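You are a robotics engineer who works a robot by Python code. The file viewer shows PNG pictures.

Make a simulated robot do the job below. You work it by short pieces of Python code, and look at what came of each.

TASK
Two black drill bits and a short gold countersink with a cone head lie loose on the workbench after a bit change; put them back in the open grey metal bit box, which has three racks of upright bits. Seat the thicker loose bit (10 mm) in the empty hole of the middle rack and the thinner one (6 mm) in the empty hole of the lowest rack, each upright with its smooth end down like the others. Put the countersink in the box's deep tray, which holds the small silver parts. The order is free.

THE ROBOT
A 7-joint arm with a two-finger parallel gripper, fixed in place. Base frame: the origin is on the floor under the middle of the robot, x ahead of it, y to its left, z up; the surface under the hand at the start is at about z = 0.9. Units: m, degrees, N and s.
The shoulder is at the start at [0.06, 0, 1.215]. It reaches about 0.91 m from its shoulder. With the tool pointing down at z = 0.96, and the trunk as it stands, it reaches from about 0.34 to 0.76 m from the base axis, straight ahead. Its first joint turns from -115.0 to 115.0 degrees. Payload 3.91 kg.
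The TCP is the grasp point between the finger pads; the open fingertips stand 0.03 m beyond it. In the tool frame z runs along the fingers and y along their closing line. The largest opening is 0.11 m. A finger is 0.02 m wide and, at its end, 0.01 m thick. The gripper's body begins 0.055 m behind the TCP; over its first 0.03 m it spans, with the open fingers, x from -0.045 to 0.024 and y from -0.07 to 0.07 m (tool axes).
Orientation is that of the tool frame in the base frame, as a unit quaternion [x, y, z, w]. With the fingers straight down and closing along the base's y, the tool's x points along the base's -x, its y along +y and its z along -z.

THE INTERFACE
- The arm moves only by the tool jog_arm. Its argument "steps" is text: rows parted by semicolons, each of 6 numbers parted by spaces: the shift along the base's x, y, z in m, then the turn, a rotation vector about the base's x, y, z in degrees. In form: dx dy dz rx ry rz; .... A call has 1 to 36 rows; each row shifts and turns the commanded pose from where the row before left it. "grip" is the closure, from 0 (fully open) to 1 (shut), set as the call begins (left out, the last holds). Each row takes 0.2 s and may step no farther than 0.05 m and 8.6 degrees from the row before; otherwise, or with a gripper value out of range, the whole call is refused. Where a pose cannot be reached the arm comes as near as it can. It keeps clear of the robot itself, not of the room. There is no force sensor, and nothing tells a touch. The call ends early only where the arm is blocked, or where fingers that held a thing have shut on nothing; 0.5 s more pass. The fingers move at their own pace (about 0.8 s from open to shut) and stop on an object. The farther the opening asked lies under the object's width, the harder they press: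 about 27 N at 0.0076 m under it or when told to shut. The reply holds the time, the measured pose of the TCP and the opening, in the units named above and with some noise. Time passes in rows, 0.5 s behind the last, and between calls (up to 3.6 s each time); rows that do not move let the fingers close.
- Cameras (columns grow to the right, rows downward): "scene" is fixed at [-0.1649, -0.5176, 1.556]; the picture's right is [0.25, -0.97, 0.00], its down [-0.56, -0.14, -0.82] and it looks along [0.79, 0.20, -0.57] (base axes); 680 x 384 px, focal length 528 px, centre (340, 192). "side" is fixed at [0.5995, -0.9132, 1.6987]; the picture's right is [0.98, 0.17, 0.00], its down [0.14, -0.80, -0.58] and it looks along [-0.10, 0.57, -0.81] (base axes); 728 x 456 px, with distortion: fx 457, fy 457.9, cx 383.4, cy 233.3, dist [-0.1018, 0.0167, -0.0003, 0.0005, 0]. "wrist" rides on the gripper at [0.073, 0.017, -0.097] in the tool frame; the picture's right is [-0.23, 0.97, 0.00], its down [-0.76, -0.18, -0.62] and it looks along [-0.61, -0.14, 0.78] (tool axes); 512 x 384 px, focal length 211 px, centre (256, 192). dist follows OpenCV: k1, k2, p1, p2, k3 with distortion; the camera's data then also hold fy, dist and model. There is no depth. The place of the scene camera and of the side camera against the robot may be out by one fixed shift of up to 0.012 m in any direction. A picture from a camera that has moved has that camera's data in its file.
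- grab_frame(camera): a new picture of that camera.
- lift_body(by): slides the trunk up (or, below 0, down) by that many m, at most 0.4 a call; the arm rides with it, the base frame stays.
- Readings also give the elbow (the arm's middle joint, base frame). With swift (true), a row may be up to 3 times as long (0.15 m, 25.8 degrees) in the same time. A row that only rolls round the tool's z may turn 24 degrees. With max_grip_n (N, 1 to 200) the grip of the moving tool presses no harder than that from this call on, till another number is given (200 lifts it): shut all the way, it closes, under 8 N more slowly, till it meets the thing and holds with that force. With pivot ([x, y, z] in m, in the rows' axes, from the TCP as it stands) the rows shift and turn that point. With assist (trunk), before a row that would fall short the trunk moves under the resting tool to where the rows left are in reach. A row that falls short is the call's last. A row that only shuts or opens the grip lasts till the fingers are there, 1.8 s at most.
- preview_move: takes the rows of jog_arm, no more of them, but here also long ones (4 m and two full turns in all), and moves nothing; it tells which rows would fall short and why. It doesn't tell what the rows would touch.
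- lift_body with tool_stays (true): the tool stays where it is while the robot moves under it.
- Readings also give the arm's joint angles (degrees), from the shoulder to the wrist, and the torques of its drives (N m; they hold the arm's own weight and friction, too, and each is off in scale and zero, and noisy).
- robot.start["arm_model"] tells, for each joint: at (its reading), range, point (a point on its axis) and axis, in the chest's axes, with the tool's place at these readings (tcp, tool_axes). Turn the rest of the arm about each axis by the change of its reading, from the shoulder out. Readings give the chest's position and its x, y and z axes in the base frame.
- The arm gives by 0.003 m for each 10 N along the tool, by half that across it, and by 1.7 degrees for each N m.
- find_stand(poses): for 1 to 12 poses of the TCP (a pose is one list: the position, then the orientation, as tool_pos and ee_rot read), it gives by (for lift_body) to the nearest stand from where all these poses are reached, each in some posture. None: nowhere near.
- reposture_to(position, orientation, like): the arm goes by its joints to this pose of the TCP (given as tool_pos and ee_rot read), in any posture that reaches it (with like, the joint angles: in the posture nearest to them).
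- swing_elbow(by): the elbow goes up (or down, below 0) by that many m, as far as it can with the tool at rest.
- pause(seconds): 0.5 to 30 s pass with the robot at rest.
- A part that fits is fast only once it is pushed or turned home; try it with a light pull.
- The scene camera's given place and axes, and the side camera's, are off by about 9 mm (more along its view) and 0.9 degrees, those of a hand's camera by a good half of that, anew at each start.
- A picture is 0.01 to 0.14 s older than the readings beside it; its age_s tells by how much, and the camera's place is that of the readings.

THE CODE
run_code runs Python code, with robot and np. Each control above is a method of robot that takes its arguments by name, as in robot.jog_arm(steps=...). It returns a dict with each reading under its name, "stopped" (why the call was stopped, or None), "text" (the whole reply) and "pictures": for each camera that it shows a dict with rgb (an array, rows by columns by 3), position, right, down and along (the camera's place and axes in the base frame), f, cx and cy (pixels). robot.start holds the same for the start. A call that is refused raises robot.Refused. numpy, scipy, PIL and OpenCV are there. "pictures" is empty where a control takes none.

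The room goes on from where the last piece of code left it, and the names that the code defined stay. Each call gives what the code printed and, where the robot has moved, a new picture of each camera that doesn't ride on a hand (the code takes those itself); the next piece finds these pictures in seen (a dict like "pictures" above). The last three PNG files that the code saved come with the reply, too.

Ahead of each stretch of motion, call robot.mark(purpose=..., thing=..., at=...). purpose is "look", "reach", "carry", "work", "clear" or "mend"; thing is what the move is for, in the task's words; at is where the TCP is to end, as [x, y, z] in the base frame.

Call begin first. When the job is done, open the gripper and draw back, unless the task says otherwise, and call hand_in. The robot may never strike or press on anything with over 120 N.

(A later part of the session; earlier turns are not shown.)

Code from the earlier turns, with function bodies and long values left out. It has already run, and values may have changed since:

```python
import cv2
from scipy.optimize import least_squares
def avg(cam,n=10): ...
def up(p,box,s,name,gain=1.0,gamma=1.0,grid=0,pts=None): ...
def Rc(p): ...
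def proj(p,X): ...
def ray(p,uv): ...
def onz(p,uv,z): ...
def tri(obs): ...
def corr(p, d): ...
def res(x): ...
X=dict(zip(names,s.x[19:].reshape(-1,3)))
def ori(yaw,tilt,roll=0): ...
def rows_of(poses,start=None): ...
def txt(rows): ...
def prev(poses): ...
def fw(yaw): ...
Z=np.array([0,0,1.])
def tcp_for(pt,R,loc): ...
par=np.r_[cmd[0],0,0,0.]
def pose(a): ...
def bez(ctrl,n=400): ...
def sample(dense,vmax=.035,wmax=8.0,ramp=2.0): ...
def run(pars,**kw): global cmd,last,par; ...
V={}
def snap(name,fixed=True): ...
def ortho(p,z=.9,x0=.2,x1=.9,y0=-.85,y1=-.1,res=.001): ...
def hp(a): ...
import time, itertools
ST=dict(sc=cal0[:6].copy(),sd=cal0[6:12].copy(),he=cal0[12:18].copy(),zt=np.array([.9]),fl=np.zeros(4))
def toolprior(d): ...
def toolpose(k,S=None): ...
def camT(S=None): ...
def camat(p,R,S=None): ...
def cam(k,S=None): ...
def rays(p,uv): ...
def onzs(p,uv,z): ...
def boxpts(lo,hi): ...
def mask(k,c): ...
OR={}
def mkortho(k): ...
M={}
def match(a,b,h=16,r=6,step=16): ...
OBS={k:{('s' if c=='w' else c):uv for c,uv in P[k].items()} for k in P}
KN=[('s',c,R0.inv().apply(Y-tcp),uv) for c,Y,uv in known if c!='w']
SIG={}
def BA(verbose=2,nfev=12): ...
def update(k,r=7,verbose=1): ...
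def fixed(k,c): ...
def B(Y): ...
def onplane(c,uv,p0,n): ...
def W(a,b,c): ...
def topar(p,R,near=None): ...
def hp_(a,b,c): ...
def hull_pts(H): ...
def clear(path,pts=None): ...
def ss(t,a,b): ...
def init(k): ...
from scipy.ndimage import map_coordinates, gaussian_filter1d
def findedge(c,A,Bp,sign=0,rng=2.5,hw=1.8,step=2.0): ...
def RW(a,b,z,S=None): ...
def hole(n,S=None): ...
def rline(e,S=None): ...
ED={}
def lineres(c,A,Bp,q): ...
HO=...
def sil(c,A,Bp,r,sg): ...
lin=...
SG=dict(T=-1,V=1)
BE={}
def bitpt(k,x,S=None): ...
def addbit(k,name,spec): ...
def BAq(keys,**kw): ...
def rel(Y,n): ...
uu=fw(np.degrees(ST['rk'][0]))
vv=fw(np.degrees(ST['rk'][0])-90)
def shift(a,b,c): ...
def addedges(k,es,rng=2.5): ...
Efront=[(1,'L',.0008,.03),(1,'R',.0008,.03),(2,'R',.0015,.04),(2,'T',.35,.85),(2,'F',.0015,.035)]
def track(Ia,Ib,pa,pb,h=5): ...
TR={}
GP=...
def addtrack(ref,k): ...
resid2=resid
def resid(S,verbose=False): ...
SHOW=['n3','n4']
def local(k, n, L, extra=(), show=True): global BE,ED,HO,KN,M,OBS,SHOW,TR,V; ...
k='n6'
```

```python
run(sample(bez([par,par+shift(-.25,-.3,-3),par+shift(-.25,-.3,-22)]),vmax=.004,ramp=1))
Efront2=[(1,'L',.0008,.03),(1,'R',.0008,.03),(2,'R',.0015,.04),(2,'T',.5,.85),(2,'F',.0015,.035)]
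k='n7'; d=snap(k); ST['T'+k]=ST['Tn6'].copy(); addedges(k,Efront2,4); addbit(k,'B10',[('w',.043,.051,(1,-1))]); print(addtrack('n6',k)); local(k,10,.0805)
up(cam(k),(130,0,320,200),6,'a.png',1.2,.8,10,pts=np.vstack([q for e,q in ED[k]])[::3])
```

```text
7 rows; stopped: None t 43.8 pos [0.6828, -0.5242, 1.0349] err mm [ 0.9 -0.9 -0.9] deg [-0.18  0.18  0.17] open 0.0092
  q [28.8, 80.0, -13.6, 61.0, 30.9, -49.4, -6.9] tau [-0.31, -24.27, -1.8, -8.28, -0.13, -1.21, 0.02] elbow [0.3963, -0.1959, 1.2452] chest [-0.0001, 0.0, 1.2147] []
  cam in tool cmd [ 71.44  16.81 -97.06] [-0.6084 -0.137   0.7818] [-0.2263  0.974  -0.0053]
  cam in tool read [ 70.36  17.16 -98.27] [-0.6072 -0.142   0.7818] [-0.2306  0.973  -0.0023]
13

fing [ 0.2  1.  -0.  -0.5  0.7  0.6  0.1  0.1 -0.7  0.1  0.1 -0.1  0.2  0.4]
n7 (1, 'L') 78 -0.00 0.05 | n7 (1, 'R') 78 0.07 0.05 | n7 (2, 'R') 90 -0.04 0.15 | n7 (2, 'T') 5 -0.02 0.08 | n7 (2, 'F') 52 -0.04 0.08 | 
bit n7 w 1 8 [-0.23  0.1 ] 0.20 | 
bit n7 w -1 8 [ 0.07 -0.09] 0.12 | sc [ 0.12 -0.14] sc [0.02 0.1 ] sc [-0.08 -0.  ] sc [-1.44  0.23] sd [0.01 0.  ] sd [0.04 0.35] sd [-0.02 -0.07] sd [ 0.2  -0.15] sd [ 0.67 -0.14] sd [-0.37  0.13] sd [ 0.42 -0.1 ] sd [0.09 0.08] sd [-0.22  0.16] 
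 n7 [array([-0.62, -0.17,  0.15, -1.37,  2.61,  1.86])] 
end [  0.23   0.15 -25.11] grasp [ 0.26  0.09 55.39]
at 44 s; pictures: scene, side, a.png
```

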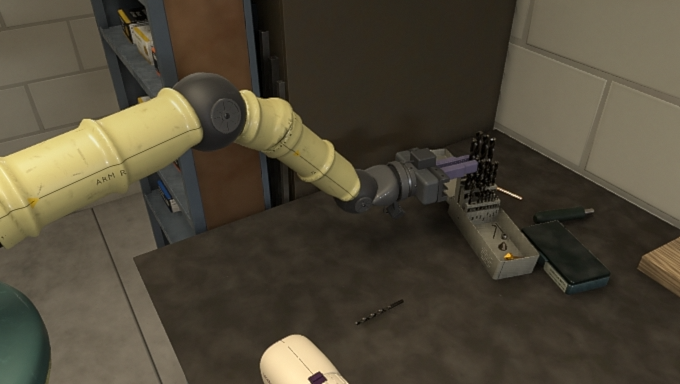

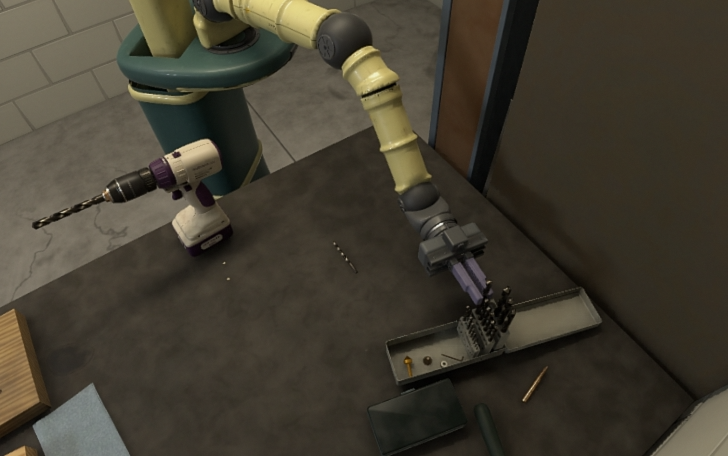

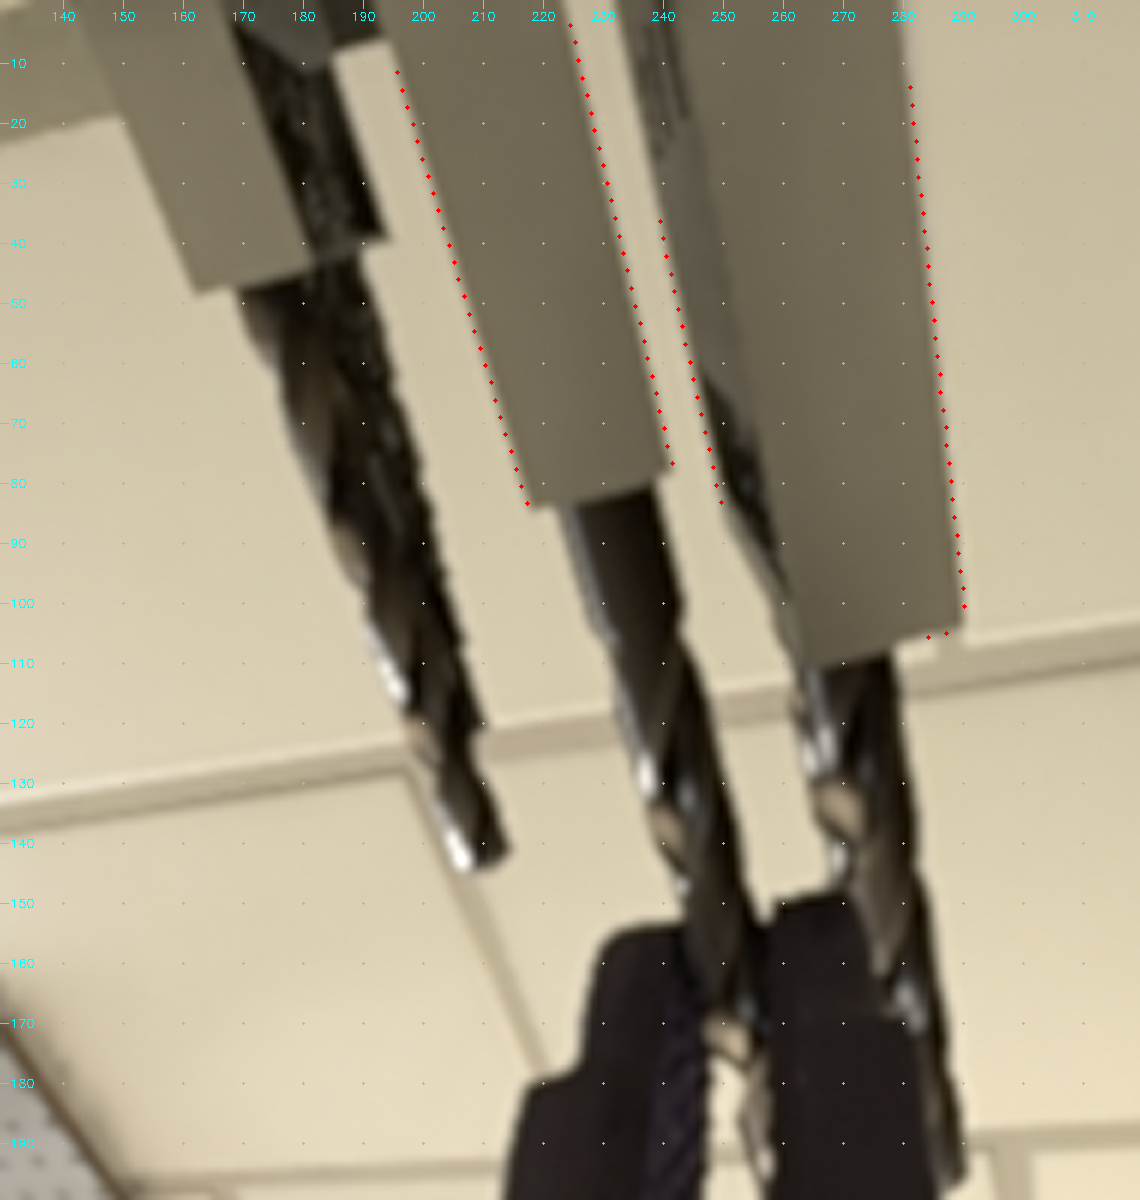

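```python
run(sample(bez([par,par+shift(-.2,-.1,-22)]),vmax=.006,ramp=1))
k='n8'; d=snap(k); ST['T'+k]=ST['Tn7'].copy()
up(cam(k),(130,0,320,200),5,'a.png',1.2,.8,10)
assert abs(last['tool_pos'][2]-par[2])<.0025 and abs(last['joint torques'][5]+1.2)<.4
robot.mark(purpose='clear',thing='thicker loose bit (10 mm)',at=list(map(float,par[:3]-vv*.05+Z*.02)))
run([par],grip=.877)
k='n9'; d=snap(k); ST['T'+k]=ST['Tn7'].copy()
up(cam(k),(130,0,320,200),5,'b.png',1.2,.8,10)
up(d['sc'],(445,115,510,215),10,'c.png',1.6,.8,10)
```

```text
5 rows; stopped: None t 45.3 pos [0.6817, -0.5242, 1.0136] err mm [ 0.  -0.9 -0.2] deg [-0.14  0.07  0.28] open 0.0092
  q [29.1, 83.0, -13.5, 58.3, 31.3, -49.8, -7.1] tau [-0.06, -23.86, -1.6, -9.27, 0.0, -1.17, -0.06] elbow [0.3974, -0.1971, 1.2297] chest [-0.0002, 0.0001, 1.2147] []
  cam in tool cmd [ 73.04  15.98 -97.4 ] [-0.6091 -0.1393  0.7807] [-0.2252  0.9744 -0.0019]
  cam in tool read [ 72.63  17.1  -98.12] [-0.6077 -0.1446  0.7808] [-0.2276  0.9738  0.0031]
1 rows; stopped: None t 45.9 pos [0.6833, -0.5247, 1.0139] err mm [ 1.6 -1.4  0.1] deg [-0.14  0.07  0.28] open 0.0133
  q [29.1, 83.0, -13.5, 58.2, 31.4, -49.7, -7.1] tau [0.02, -23.11, -2.01, -8.86, 0.03, -1.09, -0.1] elbow [0.3974, -0.1971, 1.2297] chest [-0.0, 0.0, 1.2147] []
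  cam in tool cmd [ 72.44  16.17 -96.29] [-0.6083 -0.138   0.7816] [-0.2241  0.9746 -0.0025]
  cam in tool read [ 72.33  16.27 -98.34] [-0.6069 -0.1433  0.7817] [-0.2265  0.974   0.0025]
at 46 s; pictures: scene, side, a.png, b.png, c.png
```

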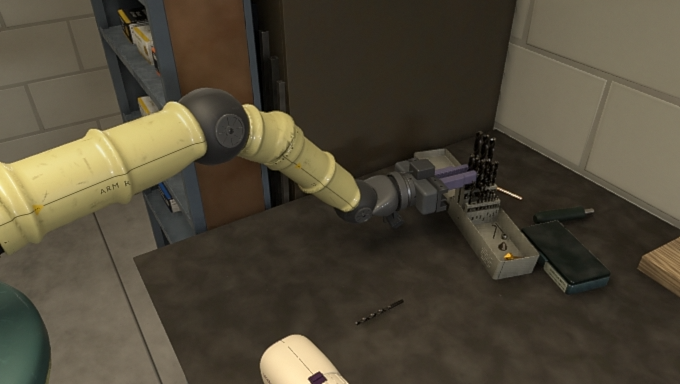

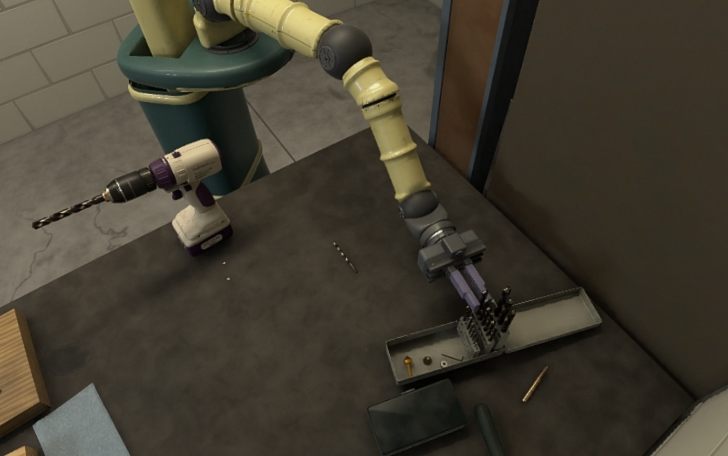

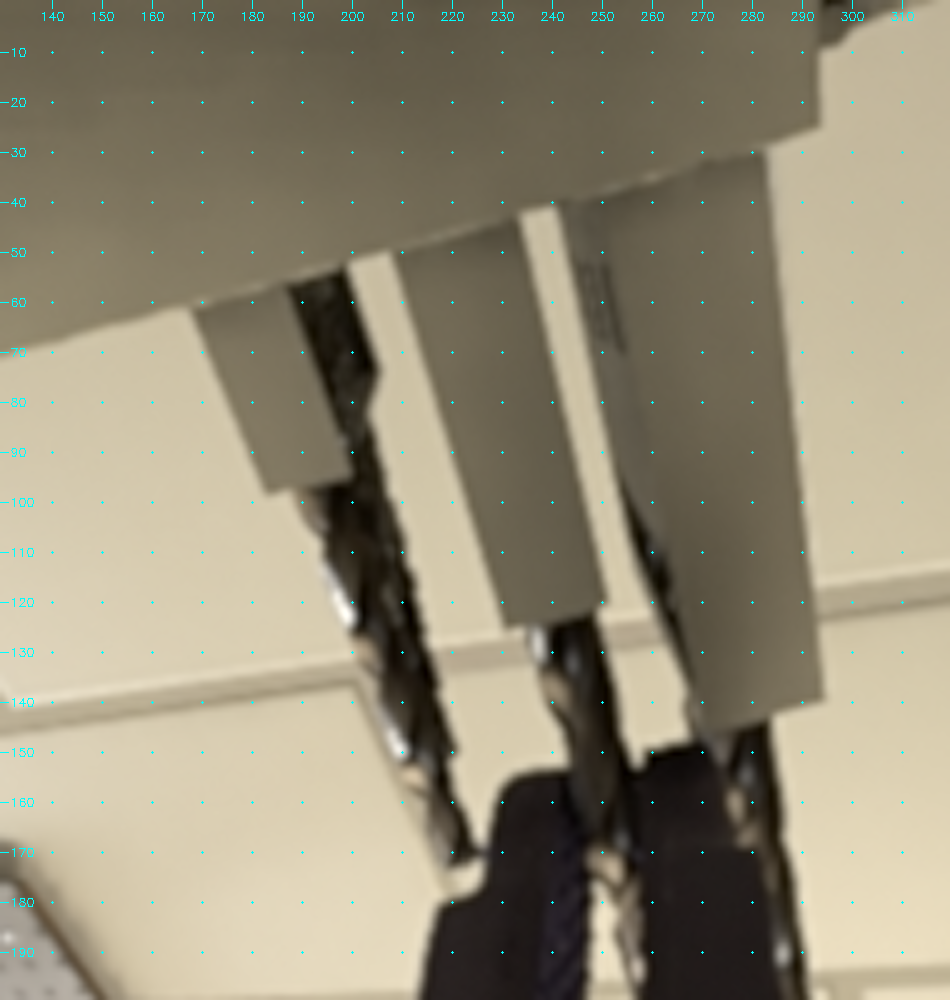

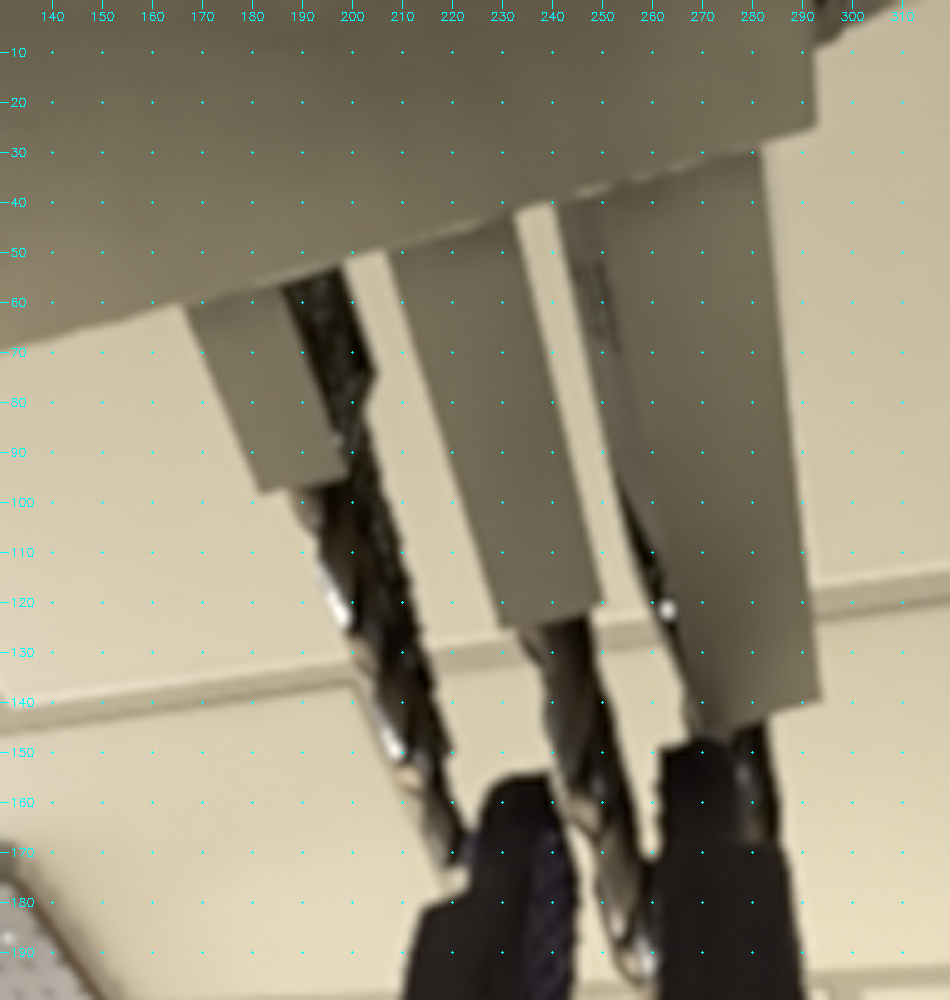

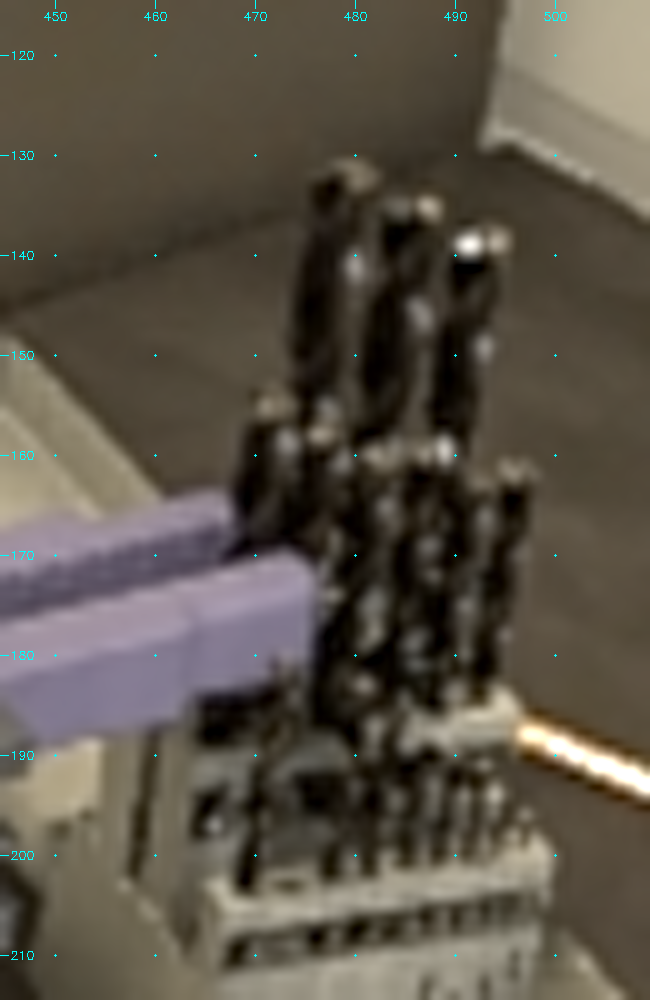

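```python
print('seated top',rel(onplane(cam('sc'),(471.6,154.6),hole(10),uu),10),'9.5 top',rel(X['top95'],10))
dd=X['b6end']-X['b6tip']; y6=np.degrees(np.arctan2(dd[1],dd[0])); g6=X['b6end']-fw(y6)*.083; g6[2]=.9302; print(y6,np.linalg.norm(dd),g6)
hov=np.r_[g6+Z*.035,y6,0,180]
bk=-fw(-59)
dense=bez([par,par+np.r_[bk*.06+Z*.012,0,0,0],par+np.r_[bk*.16+Z*.06,0,0,0],np.r_[.45,-.38,1.07,0,0,0],hov+[0,0,.06,0,0,0],hov]); t=np.linspace(0,1,len(dense))[:,None]
dense[:,3:]=par[3:]+(hov[3:]-par[3:])*ss(t,.1,1)
path=sample(dense,vmax=.022,wmax=8.45,ramp=1.5); print(len(path),np.round(path[:7],3),clear(path[1:]))
r=prev([pose(a) for a in path]+[(g6,ori(y6,0,180))]); assert 'every row' in r['text']
robot.mark(purpose='reach',thing='thinner loose bit (6 mm)',at=list(map(float,g6)))
run(path)
d=snap('p1'); up(d['w'],(0,0,512,384),2,'c.png',1.3,.85)
up(d['sc'],(445,115,510,225),9,'a.png',1.6,.8,10)
```

```text
seated top [ 0.   -0.15 74.26] 9.5 top [-1.18 11.16 66.64]
-45.07788863314771 0.09247282649657039 [ 0.4011 -0.4007  0.9302]
29 [[  0.677  -0.516   1.016 -55.     90.      0.   ]
 [  0.668  -0.502   1.02  -55.     90.      0.   ]
 [  0.656  -0.485   1.026 -54.957  89.613   0.774]
 [  0.642  -0.47    1.032 -54.741  87.652   4.696]
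 [  0.629  -0.457   1.038 -54.418  84.724  10.552]
 [  0.616  -0.447   1.042 -54.051  81.39   17.22 ]
 [  0.603  -0.438   1.045 -53.664  77.881  24.238]] {'tray': (68.8, 0), 'low': (10.2, 0), 'mid': (12.0, 0), 'high': (15.3, 0), 'table': (17.6, 0), 'drill': (89.8, 27), 'cab': (122.6, 8)}
every row is in reach
29 rows; stopped: None t 52.2 pos [0.4001, -0.4005, 0.9657] err mm [-1.   0.2  0.5] deg [0.   0.   0.05] open 0.0133
  q [22.0, 62.7, -43.9, 96.1, 57.8, 46.8, 131.9] tau [0.06, -18.73, -4.16, -4.5, 0.18, -0.15, -0.13] elbow [0.3805, -0.1586, 1.3704] chest [-0.0002, 0.0001, 1.2147] []
  cam in tool cmd [ 72.06  17.91 -98.4 ] [-0.6065 -0.1415  0.7824] [-0.2264  0.974   0.0007]
  cam in tool read [ 72.91  17.43 -97.9 ] [-0.6064 -0.142   0.7824] [-0.2272  0.9738  0.0007]
at 52 s; pictures: scene, side, c.png, a.png
```

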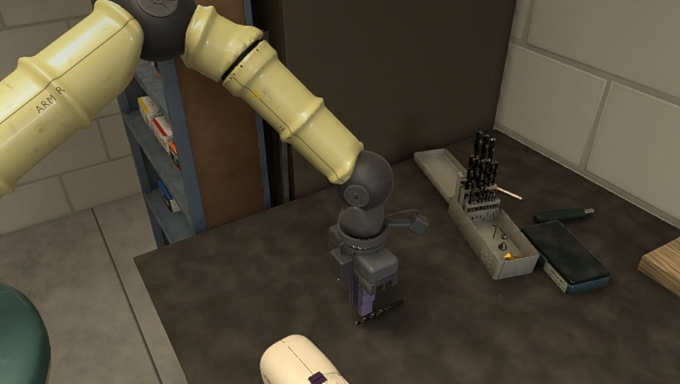

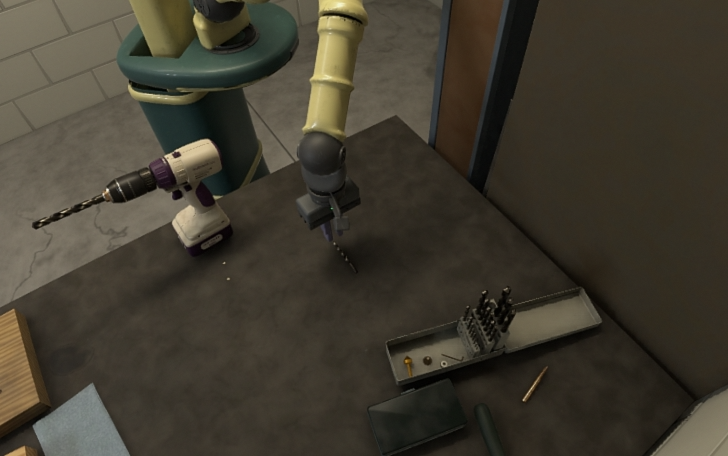

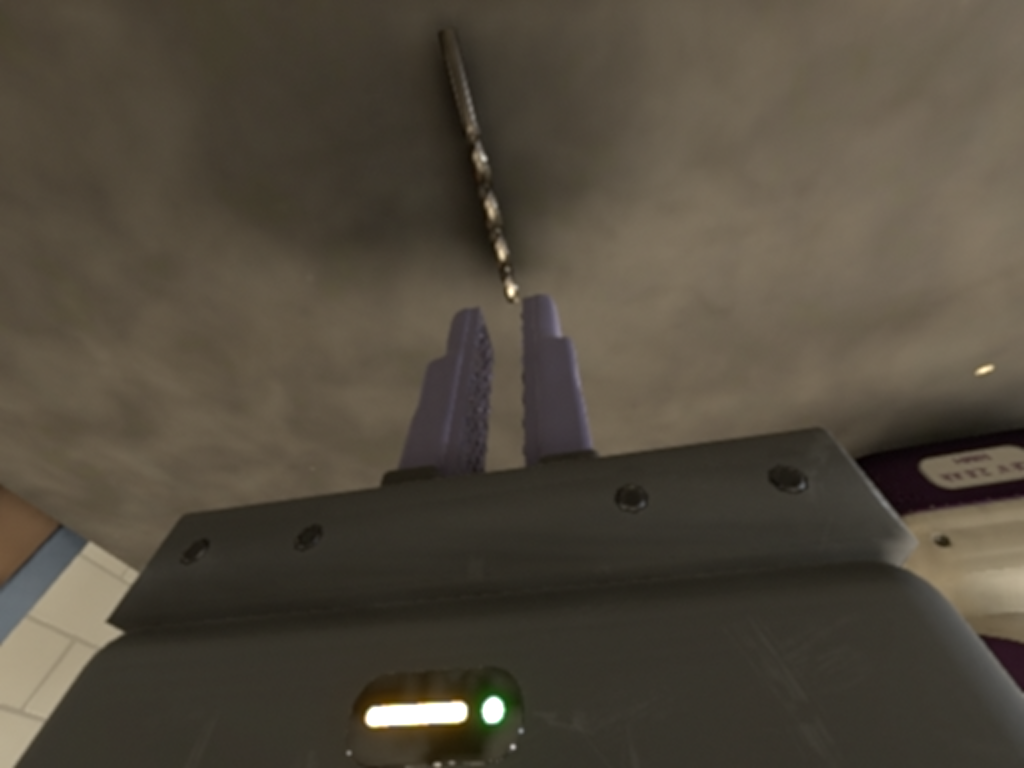

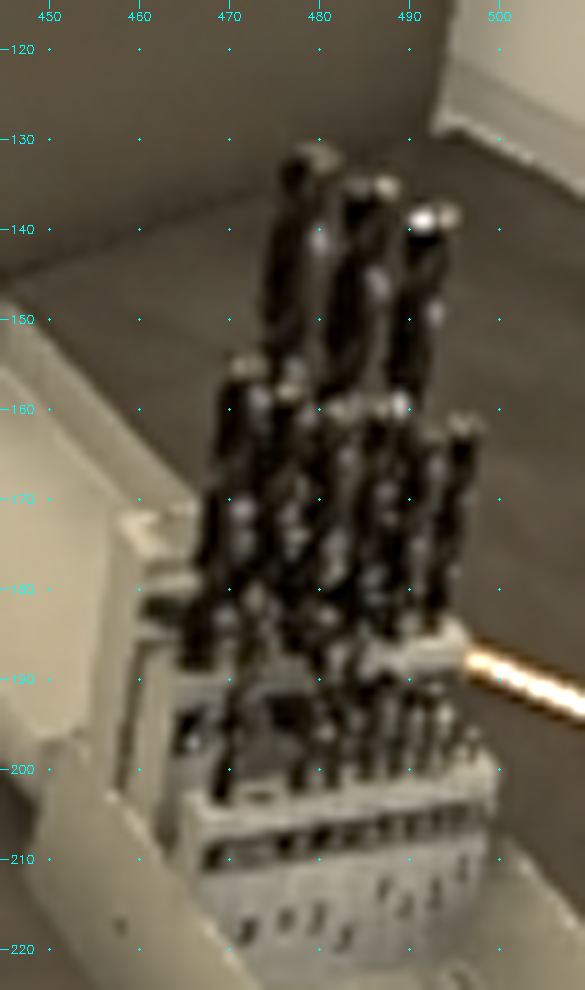

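```python
for cn,pts in (('sc',[(420,153),(444,150),(536,257),(495,276),(482,217),(494,210)]),('sd',[(388,343),(398,381),(580,290),(598,320),(474,349)])):
    print(cn,[np.round(track(lin(V['s'][cn]),lin(V['p1'][cn]),np.array(q,float),np.array(q,float)+.01)[0]-q,2) for q in pts])
V8={k:V.pop(k) for k in('n8','n9')}; [ST.pop('T'+k) for k in V8]
addedges('n7',Efront2+[(0,'L',.001,.008),(0,'R',.004,.012),(0,'T',-.9,-.55),(1,'T',-.9,-.7)],2.5)
OBS['top65']['n7']=(210.7,144)
init('p1'); mkortho('p1'); print([(a,match(a,'p1')) for a in OR if a!='p1']); SHOW=['n7','m4','m9']; t0=time.time(); BAq(['p1','n7'],nfev=6); print(time.time()-t0); mkortho('p1')
w=cam('p1'); p,R=toolpose('p1')
for k in('b6tip','b6end'): print(k,X[k],np.round(R.inv().apply(X[k]-p)*1e3,1))
print('top65',rel(X['top65'],6),[rel(bitpt(k,.0805),10) for k in('n5','n6','n7')])
up(w,(200,5,290,165),7,'a.png',1.6,.8,10,pts=proj(w,np.linspace(X['b6tip'],X['b6end'],10)))
up(cam('m4'),(400,70,455,120),18,'b.png',1.3,.9,5,pts=[proj(cam('m4'),hole(6)+fw(a)*.0033-Z*z) for a in range(0,360,30) for z in(0,.0165)])
up(cam('m9'),(420,70,485,125),16,'c.png',1.3,.9,5,pts=[proj(cam('m9'),hole(6)+fw(a)*.0033-Z*z) for a in range(0,360,30) for z in(0,.0165)])
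```

```text
sc [array([-0.01,  0.  ]), array([0.01, 0.  ]), array([0.  , 0.02]), array([ 0.09, -0.02]), array([0.01, 0.02]), array([0., 0.])]
sd [array([0.02, 0.  ]), array([-0.05,  0.06]), array([-0.01, -0.04]), array([0.02, 0.01]), array([-0.  ,  0.01])]
[('sc', 59), ('sd', 92), ('s', 64), ('m1', 30), ('m2', 12), ('m3', 2), ('m4', 0), ('m5', 0), ('m6', 0), ('m7', 0), ('m8', 0), ('m9', 0), ('n1', 31), ('n2', 28)]

fing [ 0.2  0.9  0.  -0.5  0.7  0.6  0.1  0.1 -0.7  0.1  0.1 -0.1  0.2  0.4]
m4 (0, 'R') 6 0.00 0.06 | m4 (0, 'T') 7 -0.11 0.14 | m4 (1, 'L') 18 0.15 0.13 | m4 (1, 'R') 23 -0.20 0.06 | m4 (1, 'T') 9 -0.03 0.18 | m4 (2, 'L') 6 0.05 0.09 | m9 (0, 'R') 7 -0.12 0.06 | m9 (0, 'T') 8 -0.13 0.34 | m9 (1, 'L') 15 0.05 0.16 | n7 (1, 'L') 78 0.01 0.05 | n7 (1, 'R') 78 0.03 0.05 | n7 (2, 'R') 90 -0.01 0.15 | n7 (2, 'T') 5 -0.04 0.08 | n7 (2, 'F') 52 -0.05 0.08 | n7 (0, 'L') 21 -0.10 0.05 | n7 (0, 'R') 25 0.06 0.06 | n7 (0, 'T') 4 0.18 0.40 | n7 (1, 'T') 3 -0.02 0.06 | hole 10 m4 [0.02 0.09] | hole 10 sd [ 0.07 -0.08] | hole 10 sc [-0.1   0.04] | hole 10 m1 [0.01 0.09] | hole 6 m4 [0.09 0.36] | hole 6 m9 [0.6  0.09] | hole 6 sd [0.02 0.17] | hole 6 sc [ 0.12 -0.02] | 
bit n7 w 1 8 [-0.21  0.12] 0.20 | 
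bit n7 w -1 8 [ 0.08 -0.07] 0.12 | sc [ 0.13 -0.14] sc [0.04 0.1 ] sc [-0.03 -0.02] sc [-1.39  0.21] sd [-0.    0.02] sd [0.03 0.36] sd [-0.04 -0.06] sd [ 0.19 -0.14] sd [ 0.65 -0.13] sd [-0.39  0.14] sd [ 0.4  -0.11] sd [0.07 0.09] sd [-0.24  0.17] sc [-13.49  -1.19  16.83   0.19  11.44  14.88] +- [0.7 0.4 1.3 0.3 0.8 0.5]
sd [-3.57 -2.05 -1.21 -3.3  -2.42 -4.79] +- [0.6 0.5 2.1 0.5 0.7 0.7]
he [  2.3    0.03  -5.17  -2.45  -1.39 -15.54] +- [0.1 0.2 0.2 0.5 0.7 0.6]
zt [900.49] +- [0.3]
fl [ 0.65 -0.9  -0.86  0.  ] +- [0.6 1.2 2.2 4. ]
rk [469.17 142.25   4.69 960.36 163.68   6.39 980.51 185.58   7.88 999.22   1.14  68.82   8.52  16.35] +- [3.3 0.2 0.  0.3 0.2 0.  0.3 0.3 0.1 0.3 0.5 2.9 0.6 0.6]
B10 [-0.09 24.9   0.05 25.37] +- [0.1 0.4 0.1 0.4]
Tn7 [-0.54 -0.22  0.35 -1.36  2.56  2.28] +- [0.2 0.2 0.2 1.3 1.1 1.2]
Tp1 [-0.98  0.52  0.91 -0.24 -0.43  0.77] +- [0.3 0.3 0.2 0.6 0.8 0.5]

10.610920906066895
b6tip [ 0.3944 -0.3941  0.903 ] [-8.4 -0.3 63.2]
b6end [ 0.4597 -0.4596  0.9034] [84.  -0.2 62.7]
top65 [-0.58 -9.32 52.14] [array([-0.14,  0.33,  1.5 ]), array([ 0.31,  0.71, -2.57]), array([  0.25,   0.42, -24.82])]
at 52 s; pictures: a.png, b.png, c.png
```

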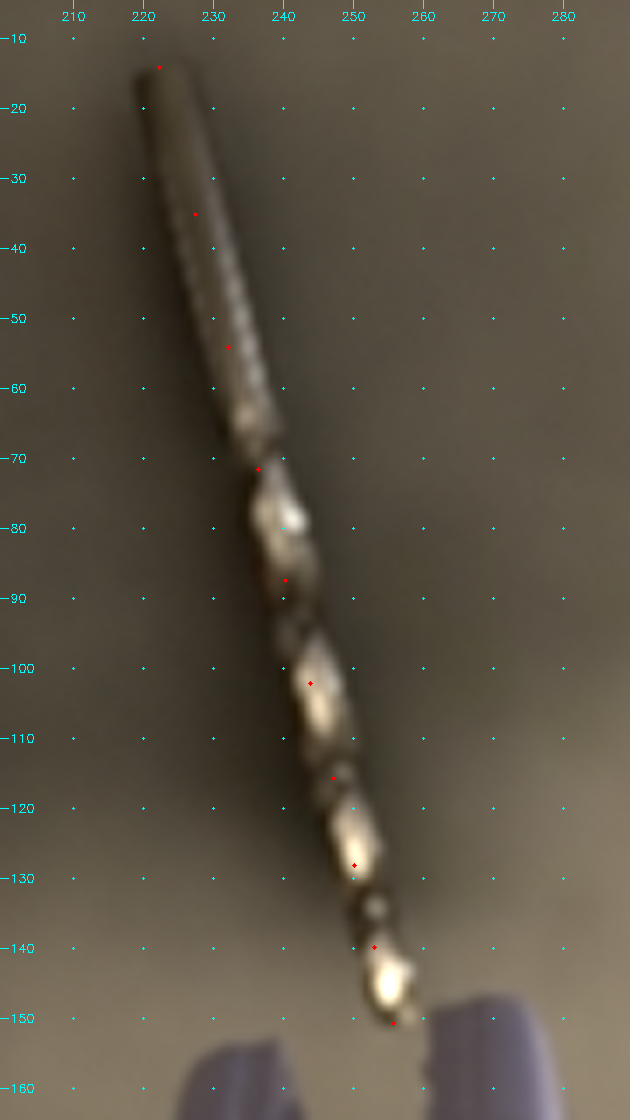

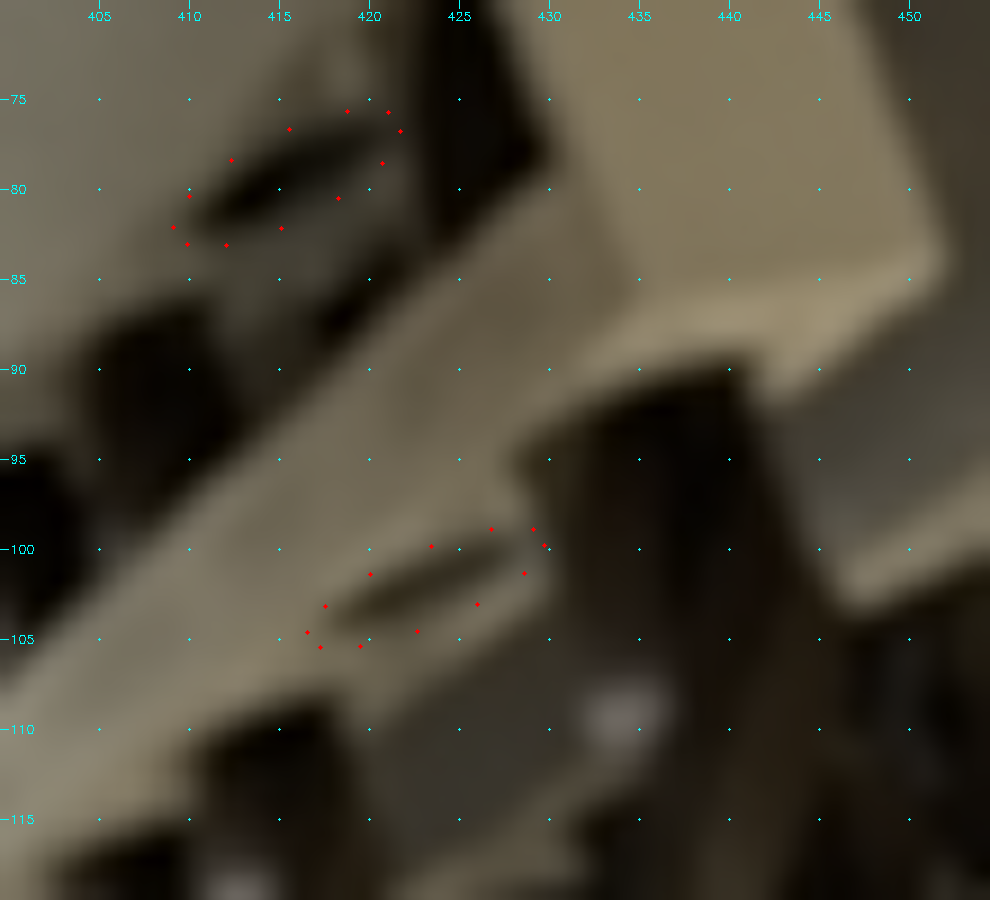

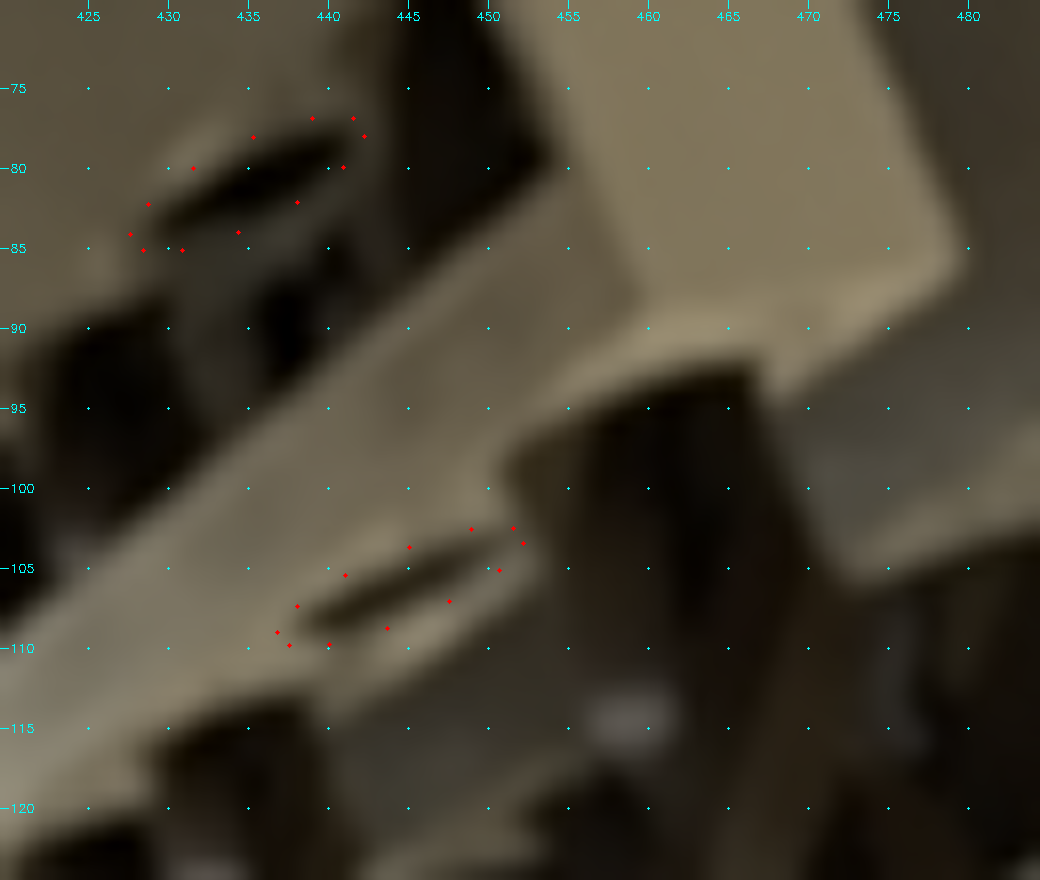

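```python
g6=X['b6end']-fw(y6)*.082; g6[2]=.9298
run(sample(bez([par,np.r_[g6,y6,0,180]]),vmax=.011))
d=snap('p2'); init('p2'); mkortho('p2'); print([(a,match(a,'p2')) for a in OR if a!='p2']); SHOW=[]; BAq(['p2'],nfev=5); w=cam('p2'); p,R=toolpose('p2')
for k in('b6tip','b6end'): print(k,X[k],np.round(R.inv().apply(X[k]-p)*1e3,1))
print('tip above bench',[round(((p+R.apply([sx,sy,.03]))[2]-ST['zt'][0])*1e3,2) for sx in(-.01,.01) for sy in(-.015,.015)])
up(w,(170,0,310,200),6,'a.png',1.8,.8,10,pts=proj(w,np.linspace(X['b6tip'],X['b6end'],10)))
```

```text
6 rows; stopped: None t 53.8 pos [0.4023, -0.402, 0.9301] err mm [ 0.5 -0.5  0.3] deg [0.   0.   0.16] open 0.0133
  q [23.6, 66.4, -41.3, 94.3, 60.2, 44.2, 130.7] tau [-0.3, -17.91, -4.13, -4.34, 0.12, -0.17, 0.01] elbow [0.3873, -0.1726, 1.3455] chest [-0.0002, 0.0002, 1.2147] []
  cam in tool cmd [ 73.73  17.57 -97.9 ] [-0.6068 -0.1402  0.7824] [-0.2249  0.9744 -0.    ]
  cam in tool read [ 72.95  17.78 -97.6 ] [-0.6064 -0.1418  0.7824] [-0.2276  0.9738  0.    ]
[('sc', 42), ('sd', 54), ('s', 41), ('m1', 21), ('m2', 7), ('m3', 1), ('m4', 0), ('m5', 0), ('m6', 0), ('m7', 0), ('m8', 0), ('m9', 0), ('n1', 13), ('n2', 12), ('p1', 74)]

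fing [ 0.2  0.9 -0.  -0.5  0.7  0.5  0.   0.1 -0.7  0.1  0.1 -0.1  0.2  0.4]
hole 10 m4 [0.02 0.09] | hole 10 sd [ 0.09 -0.1 ] | hole 10 sc [-0.12  0.  ] | hole 10 m1 [0.04 0.1 ] | hole 6 m4 [0.11 0.38] | hole 6 m9 [0.61 0.11] | hole 6 sd [0.05 0.15] | hole 6 sc [ 0.11 -0.07] | sc [-13.4   -1.21  17.02   0.18  11.31  14.72] +- [0.7 0.4 1.3 0.3 0.8 0.4]
sd [-3.28 -2.06 -1.47 -3.34 -2.64 -4.96] +- [0.6 0.5 2.1 0.5 0.7 0.6]
he [  2.29   0.05  -5.08  -2.29  -1.17 -15.7 ] +- [0.1 0.2 0.2 0.5 0.7 0.6]
zt [900.43] +- [0.3]
fl [ 0.19 -1.23 -0.76 -0.  ] +- [0.6 1.2 2.2 4. ]
rk [469.46 142.45   4.67 960.38 163.87   6.39 980.52 185.77   7.88 999.24   1.23  69.16   8.61  16.45] +- [3.2 0.2 0.  0.3 0.2 0.  0.3 0.3 0.1 0.3 0.5 2.8 0.6 0.6]
B10 [-0.07 24.9   0.05 25.41] +- [0.1 0.4 0.1 0.4]
Tp2 [ 0.04 -0.93  0.69 -1.02 -1.09  1.74] +- [0.2 0.3 0.2 0.6 0.8 0.5]

b6tip [ 0.3944 -0.3941  0.9029] [-11.2  -0.7  27.6]
b6end [ 0.4598 -0.4596  0.9034] [81.3 -0.5 27.2]
tip above bench [np.float64(0.05), np.float64(0.05), np.float64(0.08), np.float64(0.08)]
at 54 s; pictures: scene, side, a.png
```

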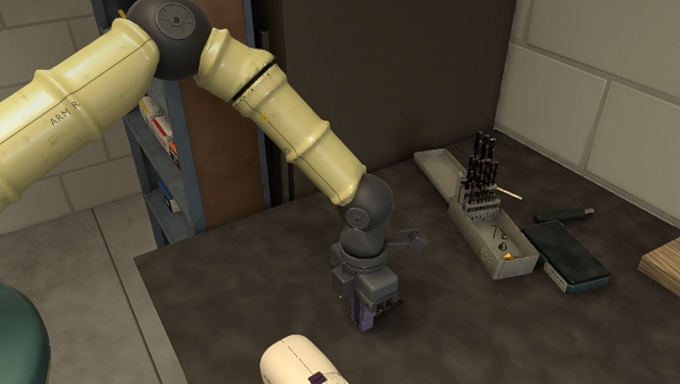

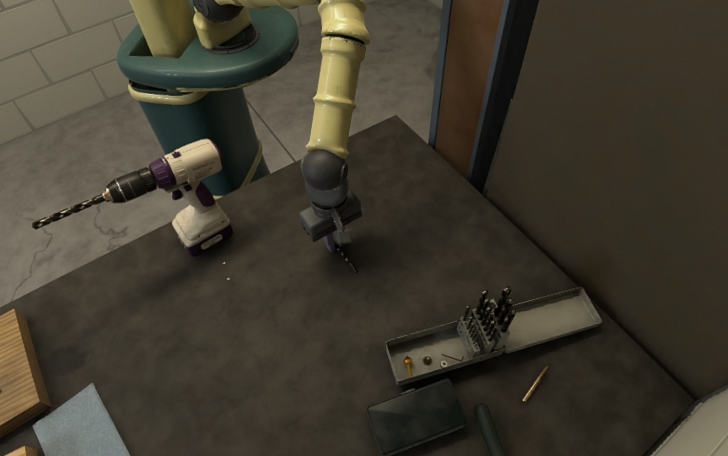

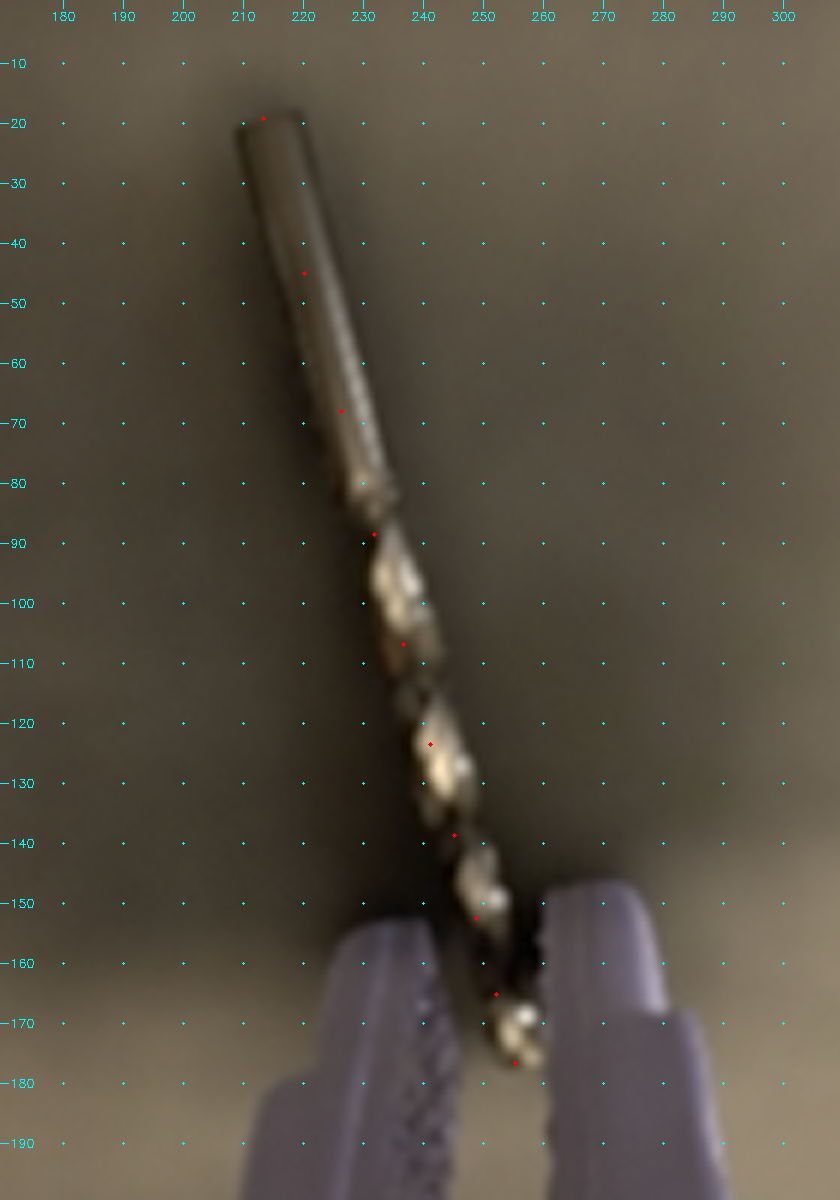

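```python
run([par],grip=1.0,max_grip_n=16)
d=snap('g4',False); g4=V.pop('g4'); assert .003<last['opening']<.007
E6=np.array([.0815,0,.027]); Ri=ori(-55,90)
robot.mark(purpose='carry',thing='thinner loose bit (6 mm)',at=list(map(float,tcp_for(hole(6)-Z*.018,Ri,E6))))
run(sample(bez([par,par+[0,0,.025,0,0,0]]),vmax=.012,ramp=1))
d=snap('g5'); g5=V.pop('g5')
up(g4['w'],(190,0,290,200),5,'a.png',1.8,.8,10); up(g5['w'],(190,0,290,200),5,'b.png',1.8,.8,10)
p,R=g5['cmd']; up(g5['sc'],(340,270,420,330),12,'c.png',1.8,.8,10,pts=[proj(cam('sc'),p+R.apply([x,0,.027])) for x in np.linspace(0,.0815,5)])
```

```text
1 rows; stopped: None t 54.8 pos [0.4024, -0.4019, 0.9301] err mm [ 0.6 -0.4  0.3] deg [0.   0.   0.16] open 0.0047
  q [23.6, 66.4, -41.3, 94.3, 60.1, 44.2, 130.7] tau [-0.33, -18.85, -3.98, -3.64, 0.26, -0.19, -0.14] elbow [0.3873, -0.1726, 1.3455] chest [-0.0002, 0.0001, 1.2147] []
  cam in tool cmd [ 73.87  17.43 -97.9 ] [-0.607  -0.1401  0.7822] [-0.2249  0.9744 -0.0001]
  cam in tool read [ 73.09  17.78 -97.6 ] [-0.6066 -0.1417  0.7822] [-0.2276  0.9738 -0.0001]
4 rows; stopped: None t 56.0 pos [0.4039, -0.4018, 0.9545] err mm [ 2.1 -0.3 -0.3] deg [0.   0.   0.16] open 0.0047
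  q [22.6, 63.9, -43.0, 95.0, 58.1, 46.1, 132.0] tau [-0.53, -18.79, -4.27, -4.95, 0.05, -0.06, -0.01] elbow [0.3819, -0.163, 1.3619] chest [-0.0001, 0.0, 1.2147] []
  cam in tool cmd [ 73.23  16.79 -98.4 ] [-0.6063 -0.1412  0.7826] [-0.2265  0.974   0.0003]
  cam in tool read [ 71.46  18.27 -98.7 ] [-0.6059 -0.1429  0.7826] [-0.2291  0.9734  0.0003]
at 56 s; pictures: scene, side, a.png, b.png, c.png
```

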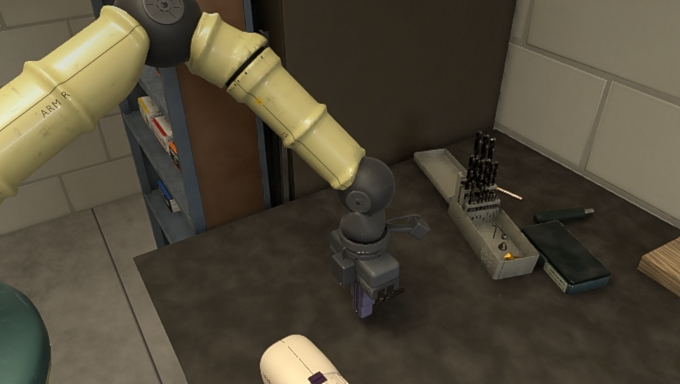

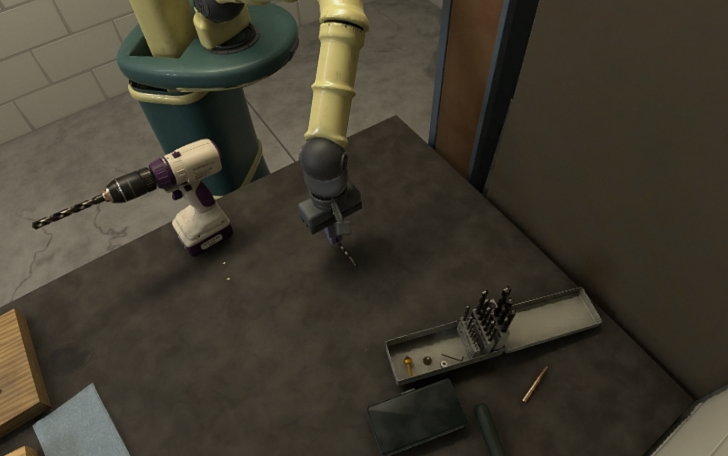

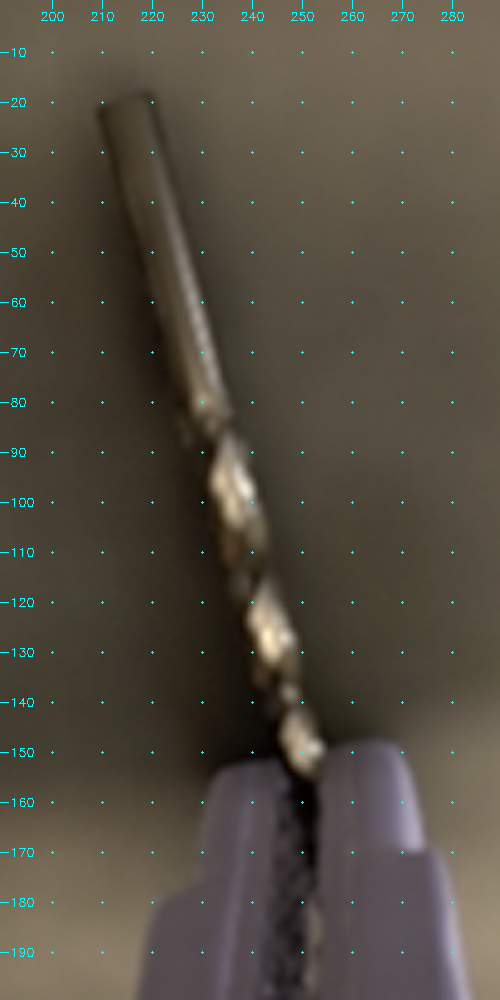

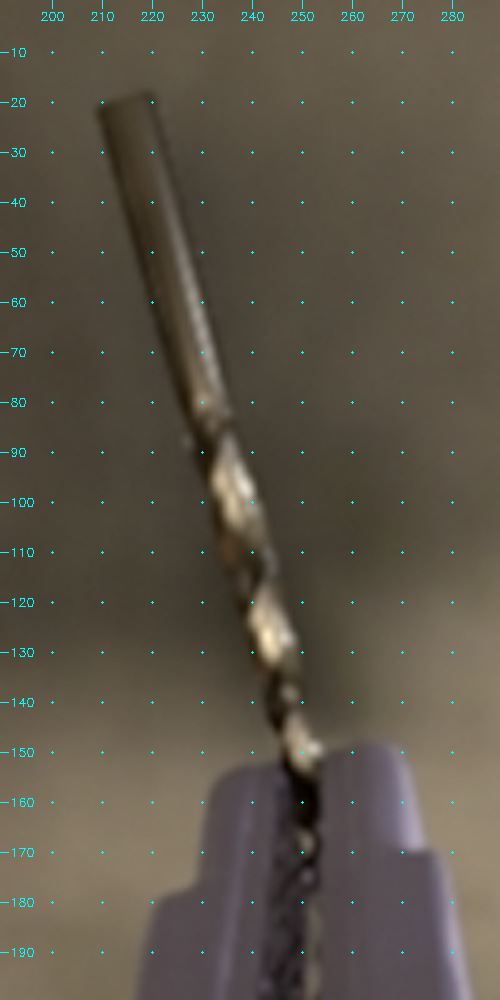

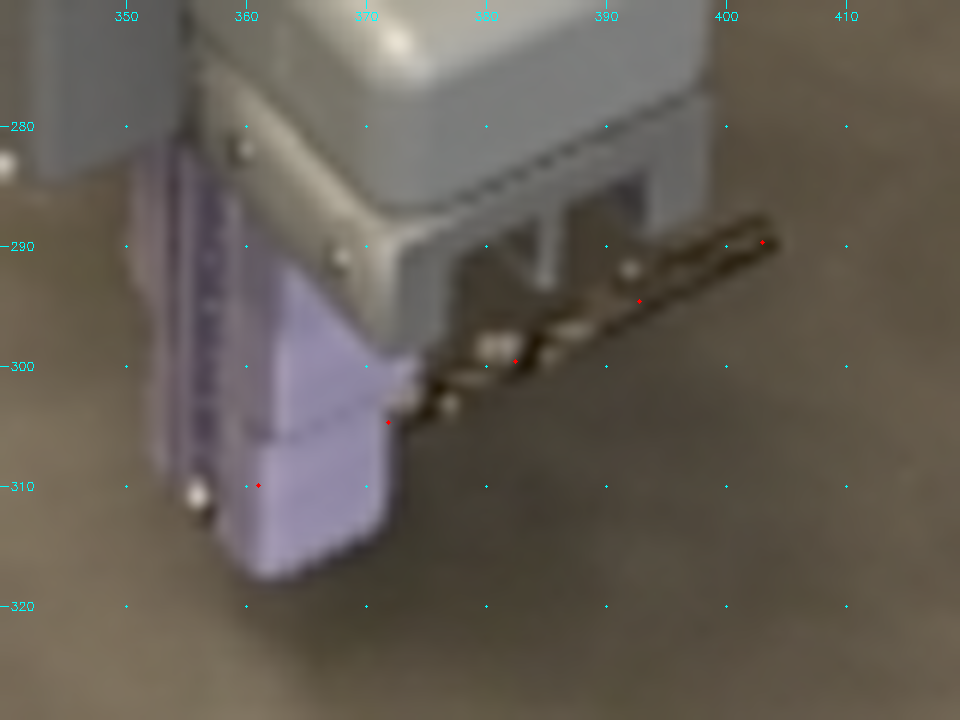

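```python
uu=fw(np.degrees(ST['rk'][0])); vv=fw(np.degrees(ST['rk'][0])-90)
pre=np.r_[tcp_for(hole(6)+Z*.004-vv*.035-uu*.013,Ri,E6),-55,90,0]
dense=bez([par,par+[0,0,.09,0,0,0],np.r_[.47,-.38,1.07,0,0,0],pre+np.r_[-vv*.11-uu*.03+Z*.02,0,0,0],pre+np.r_[-vv*.04+Z*.005,0,0,0],pre]); t=np.linspace(0,1,len(dense))[:,None]
dense[:,3:]=par[3:]+(pre[3:]-par[3:])*ss(t,0,.93)
path=sample(dense,vmax=.022,wmax=8.45,ramp=1.5)
BIT6=np.array([[x,0,.027] for x in np.linspace(-.011,.0815,30)])
print(len(path),clear(path),clear(path,BIT6))
r=prev([pose(a) for a in path]+[pose(pre+shift(13,35,-22))]); assert 'every row' in r['text']
run(path)
k='q1'; d=snap(k); init(k); w=cam(k)
up(w,(150,0,350,160),6,'c.png',1.2,.8,10,pts=[proj(w,hole(6)),proj(w,X['top65'])]+list(proj(camT(),BIT6[::4])))
up(d['sc'],(410,130,510,230),9,'a.png',1.6,.8,10)
up(d['sd'],(415,255,505,345),10,'b.png',1.8,.8,10)
```

```text
28 {'tray': (94.7, 27), 'low': (30.0, 27), 'mid': (20.6, 27), 'high': (32.8, 27), 'table': (33.8, 0), 'drill': (90.6, 0), 'cab': (145.8, 18)} {'tray': (27.7, 27), 'low': (20.9, 27), 'mid': (33.1, 27), 'high': (50.5, 27), 'table': (36.8, 0), 'drill': (164.3, 0), 'cab': (199.1, 15)}
every row is in reach
28 rows; stopped: None t 62.2 pos [0.638, -0.5133, 1.0466] err mm [0.9 0.  0.7] deg [ 0.15  0.11 -0.02] open 0.0047
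  q [31.1, 73.4, -10.3, 76.0, 24.5, -57.7, -3.0] tau [-0.47, -22.66, -1.11, -7.39, 0.04, -1.17, 0.03] elbow [0.386, -0.2024, 1.2931] chest [-0.0001, 0.0001, 1.2147] []
  cam in tool cmd [ 70.68  15.91 -96.31] [-0.6054 -0.1407  0.7835] [-0.2282  0.9736 -0.0014]
  cam in tool read [ 71.71  15.15 -96.58] [-0.6079 -0.1406  0.7816] [-0.2282  0.9736 -0.0024]
at 62 s; pictures: scene, side, c.png, a.png, b.png
```

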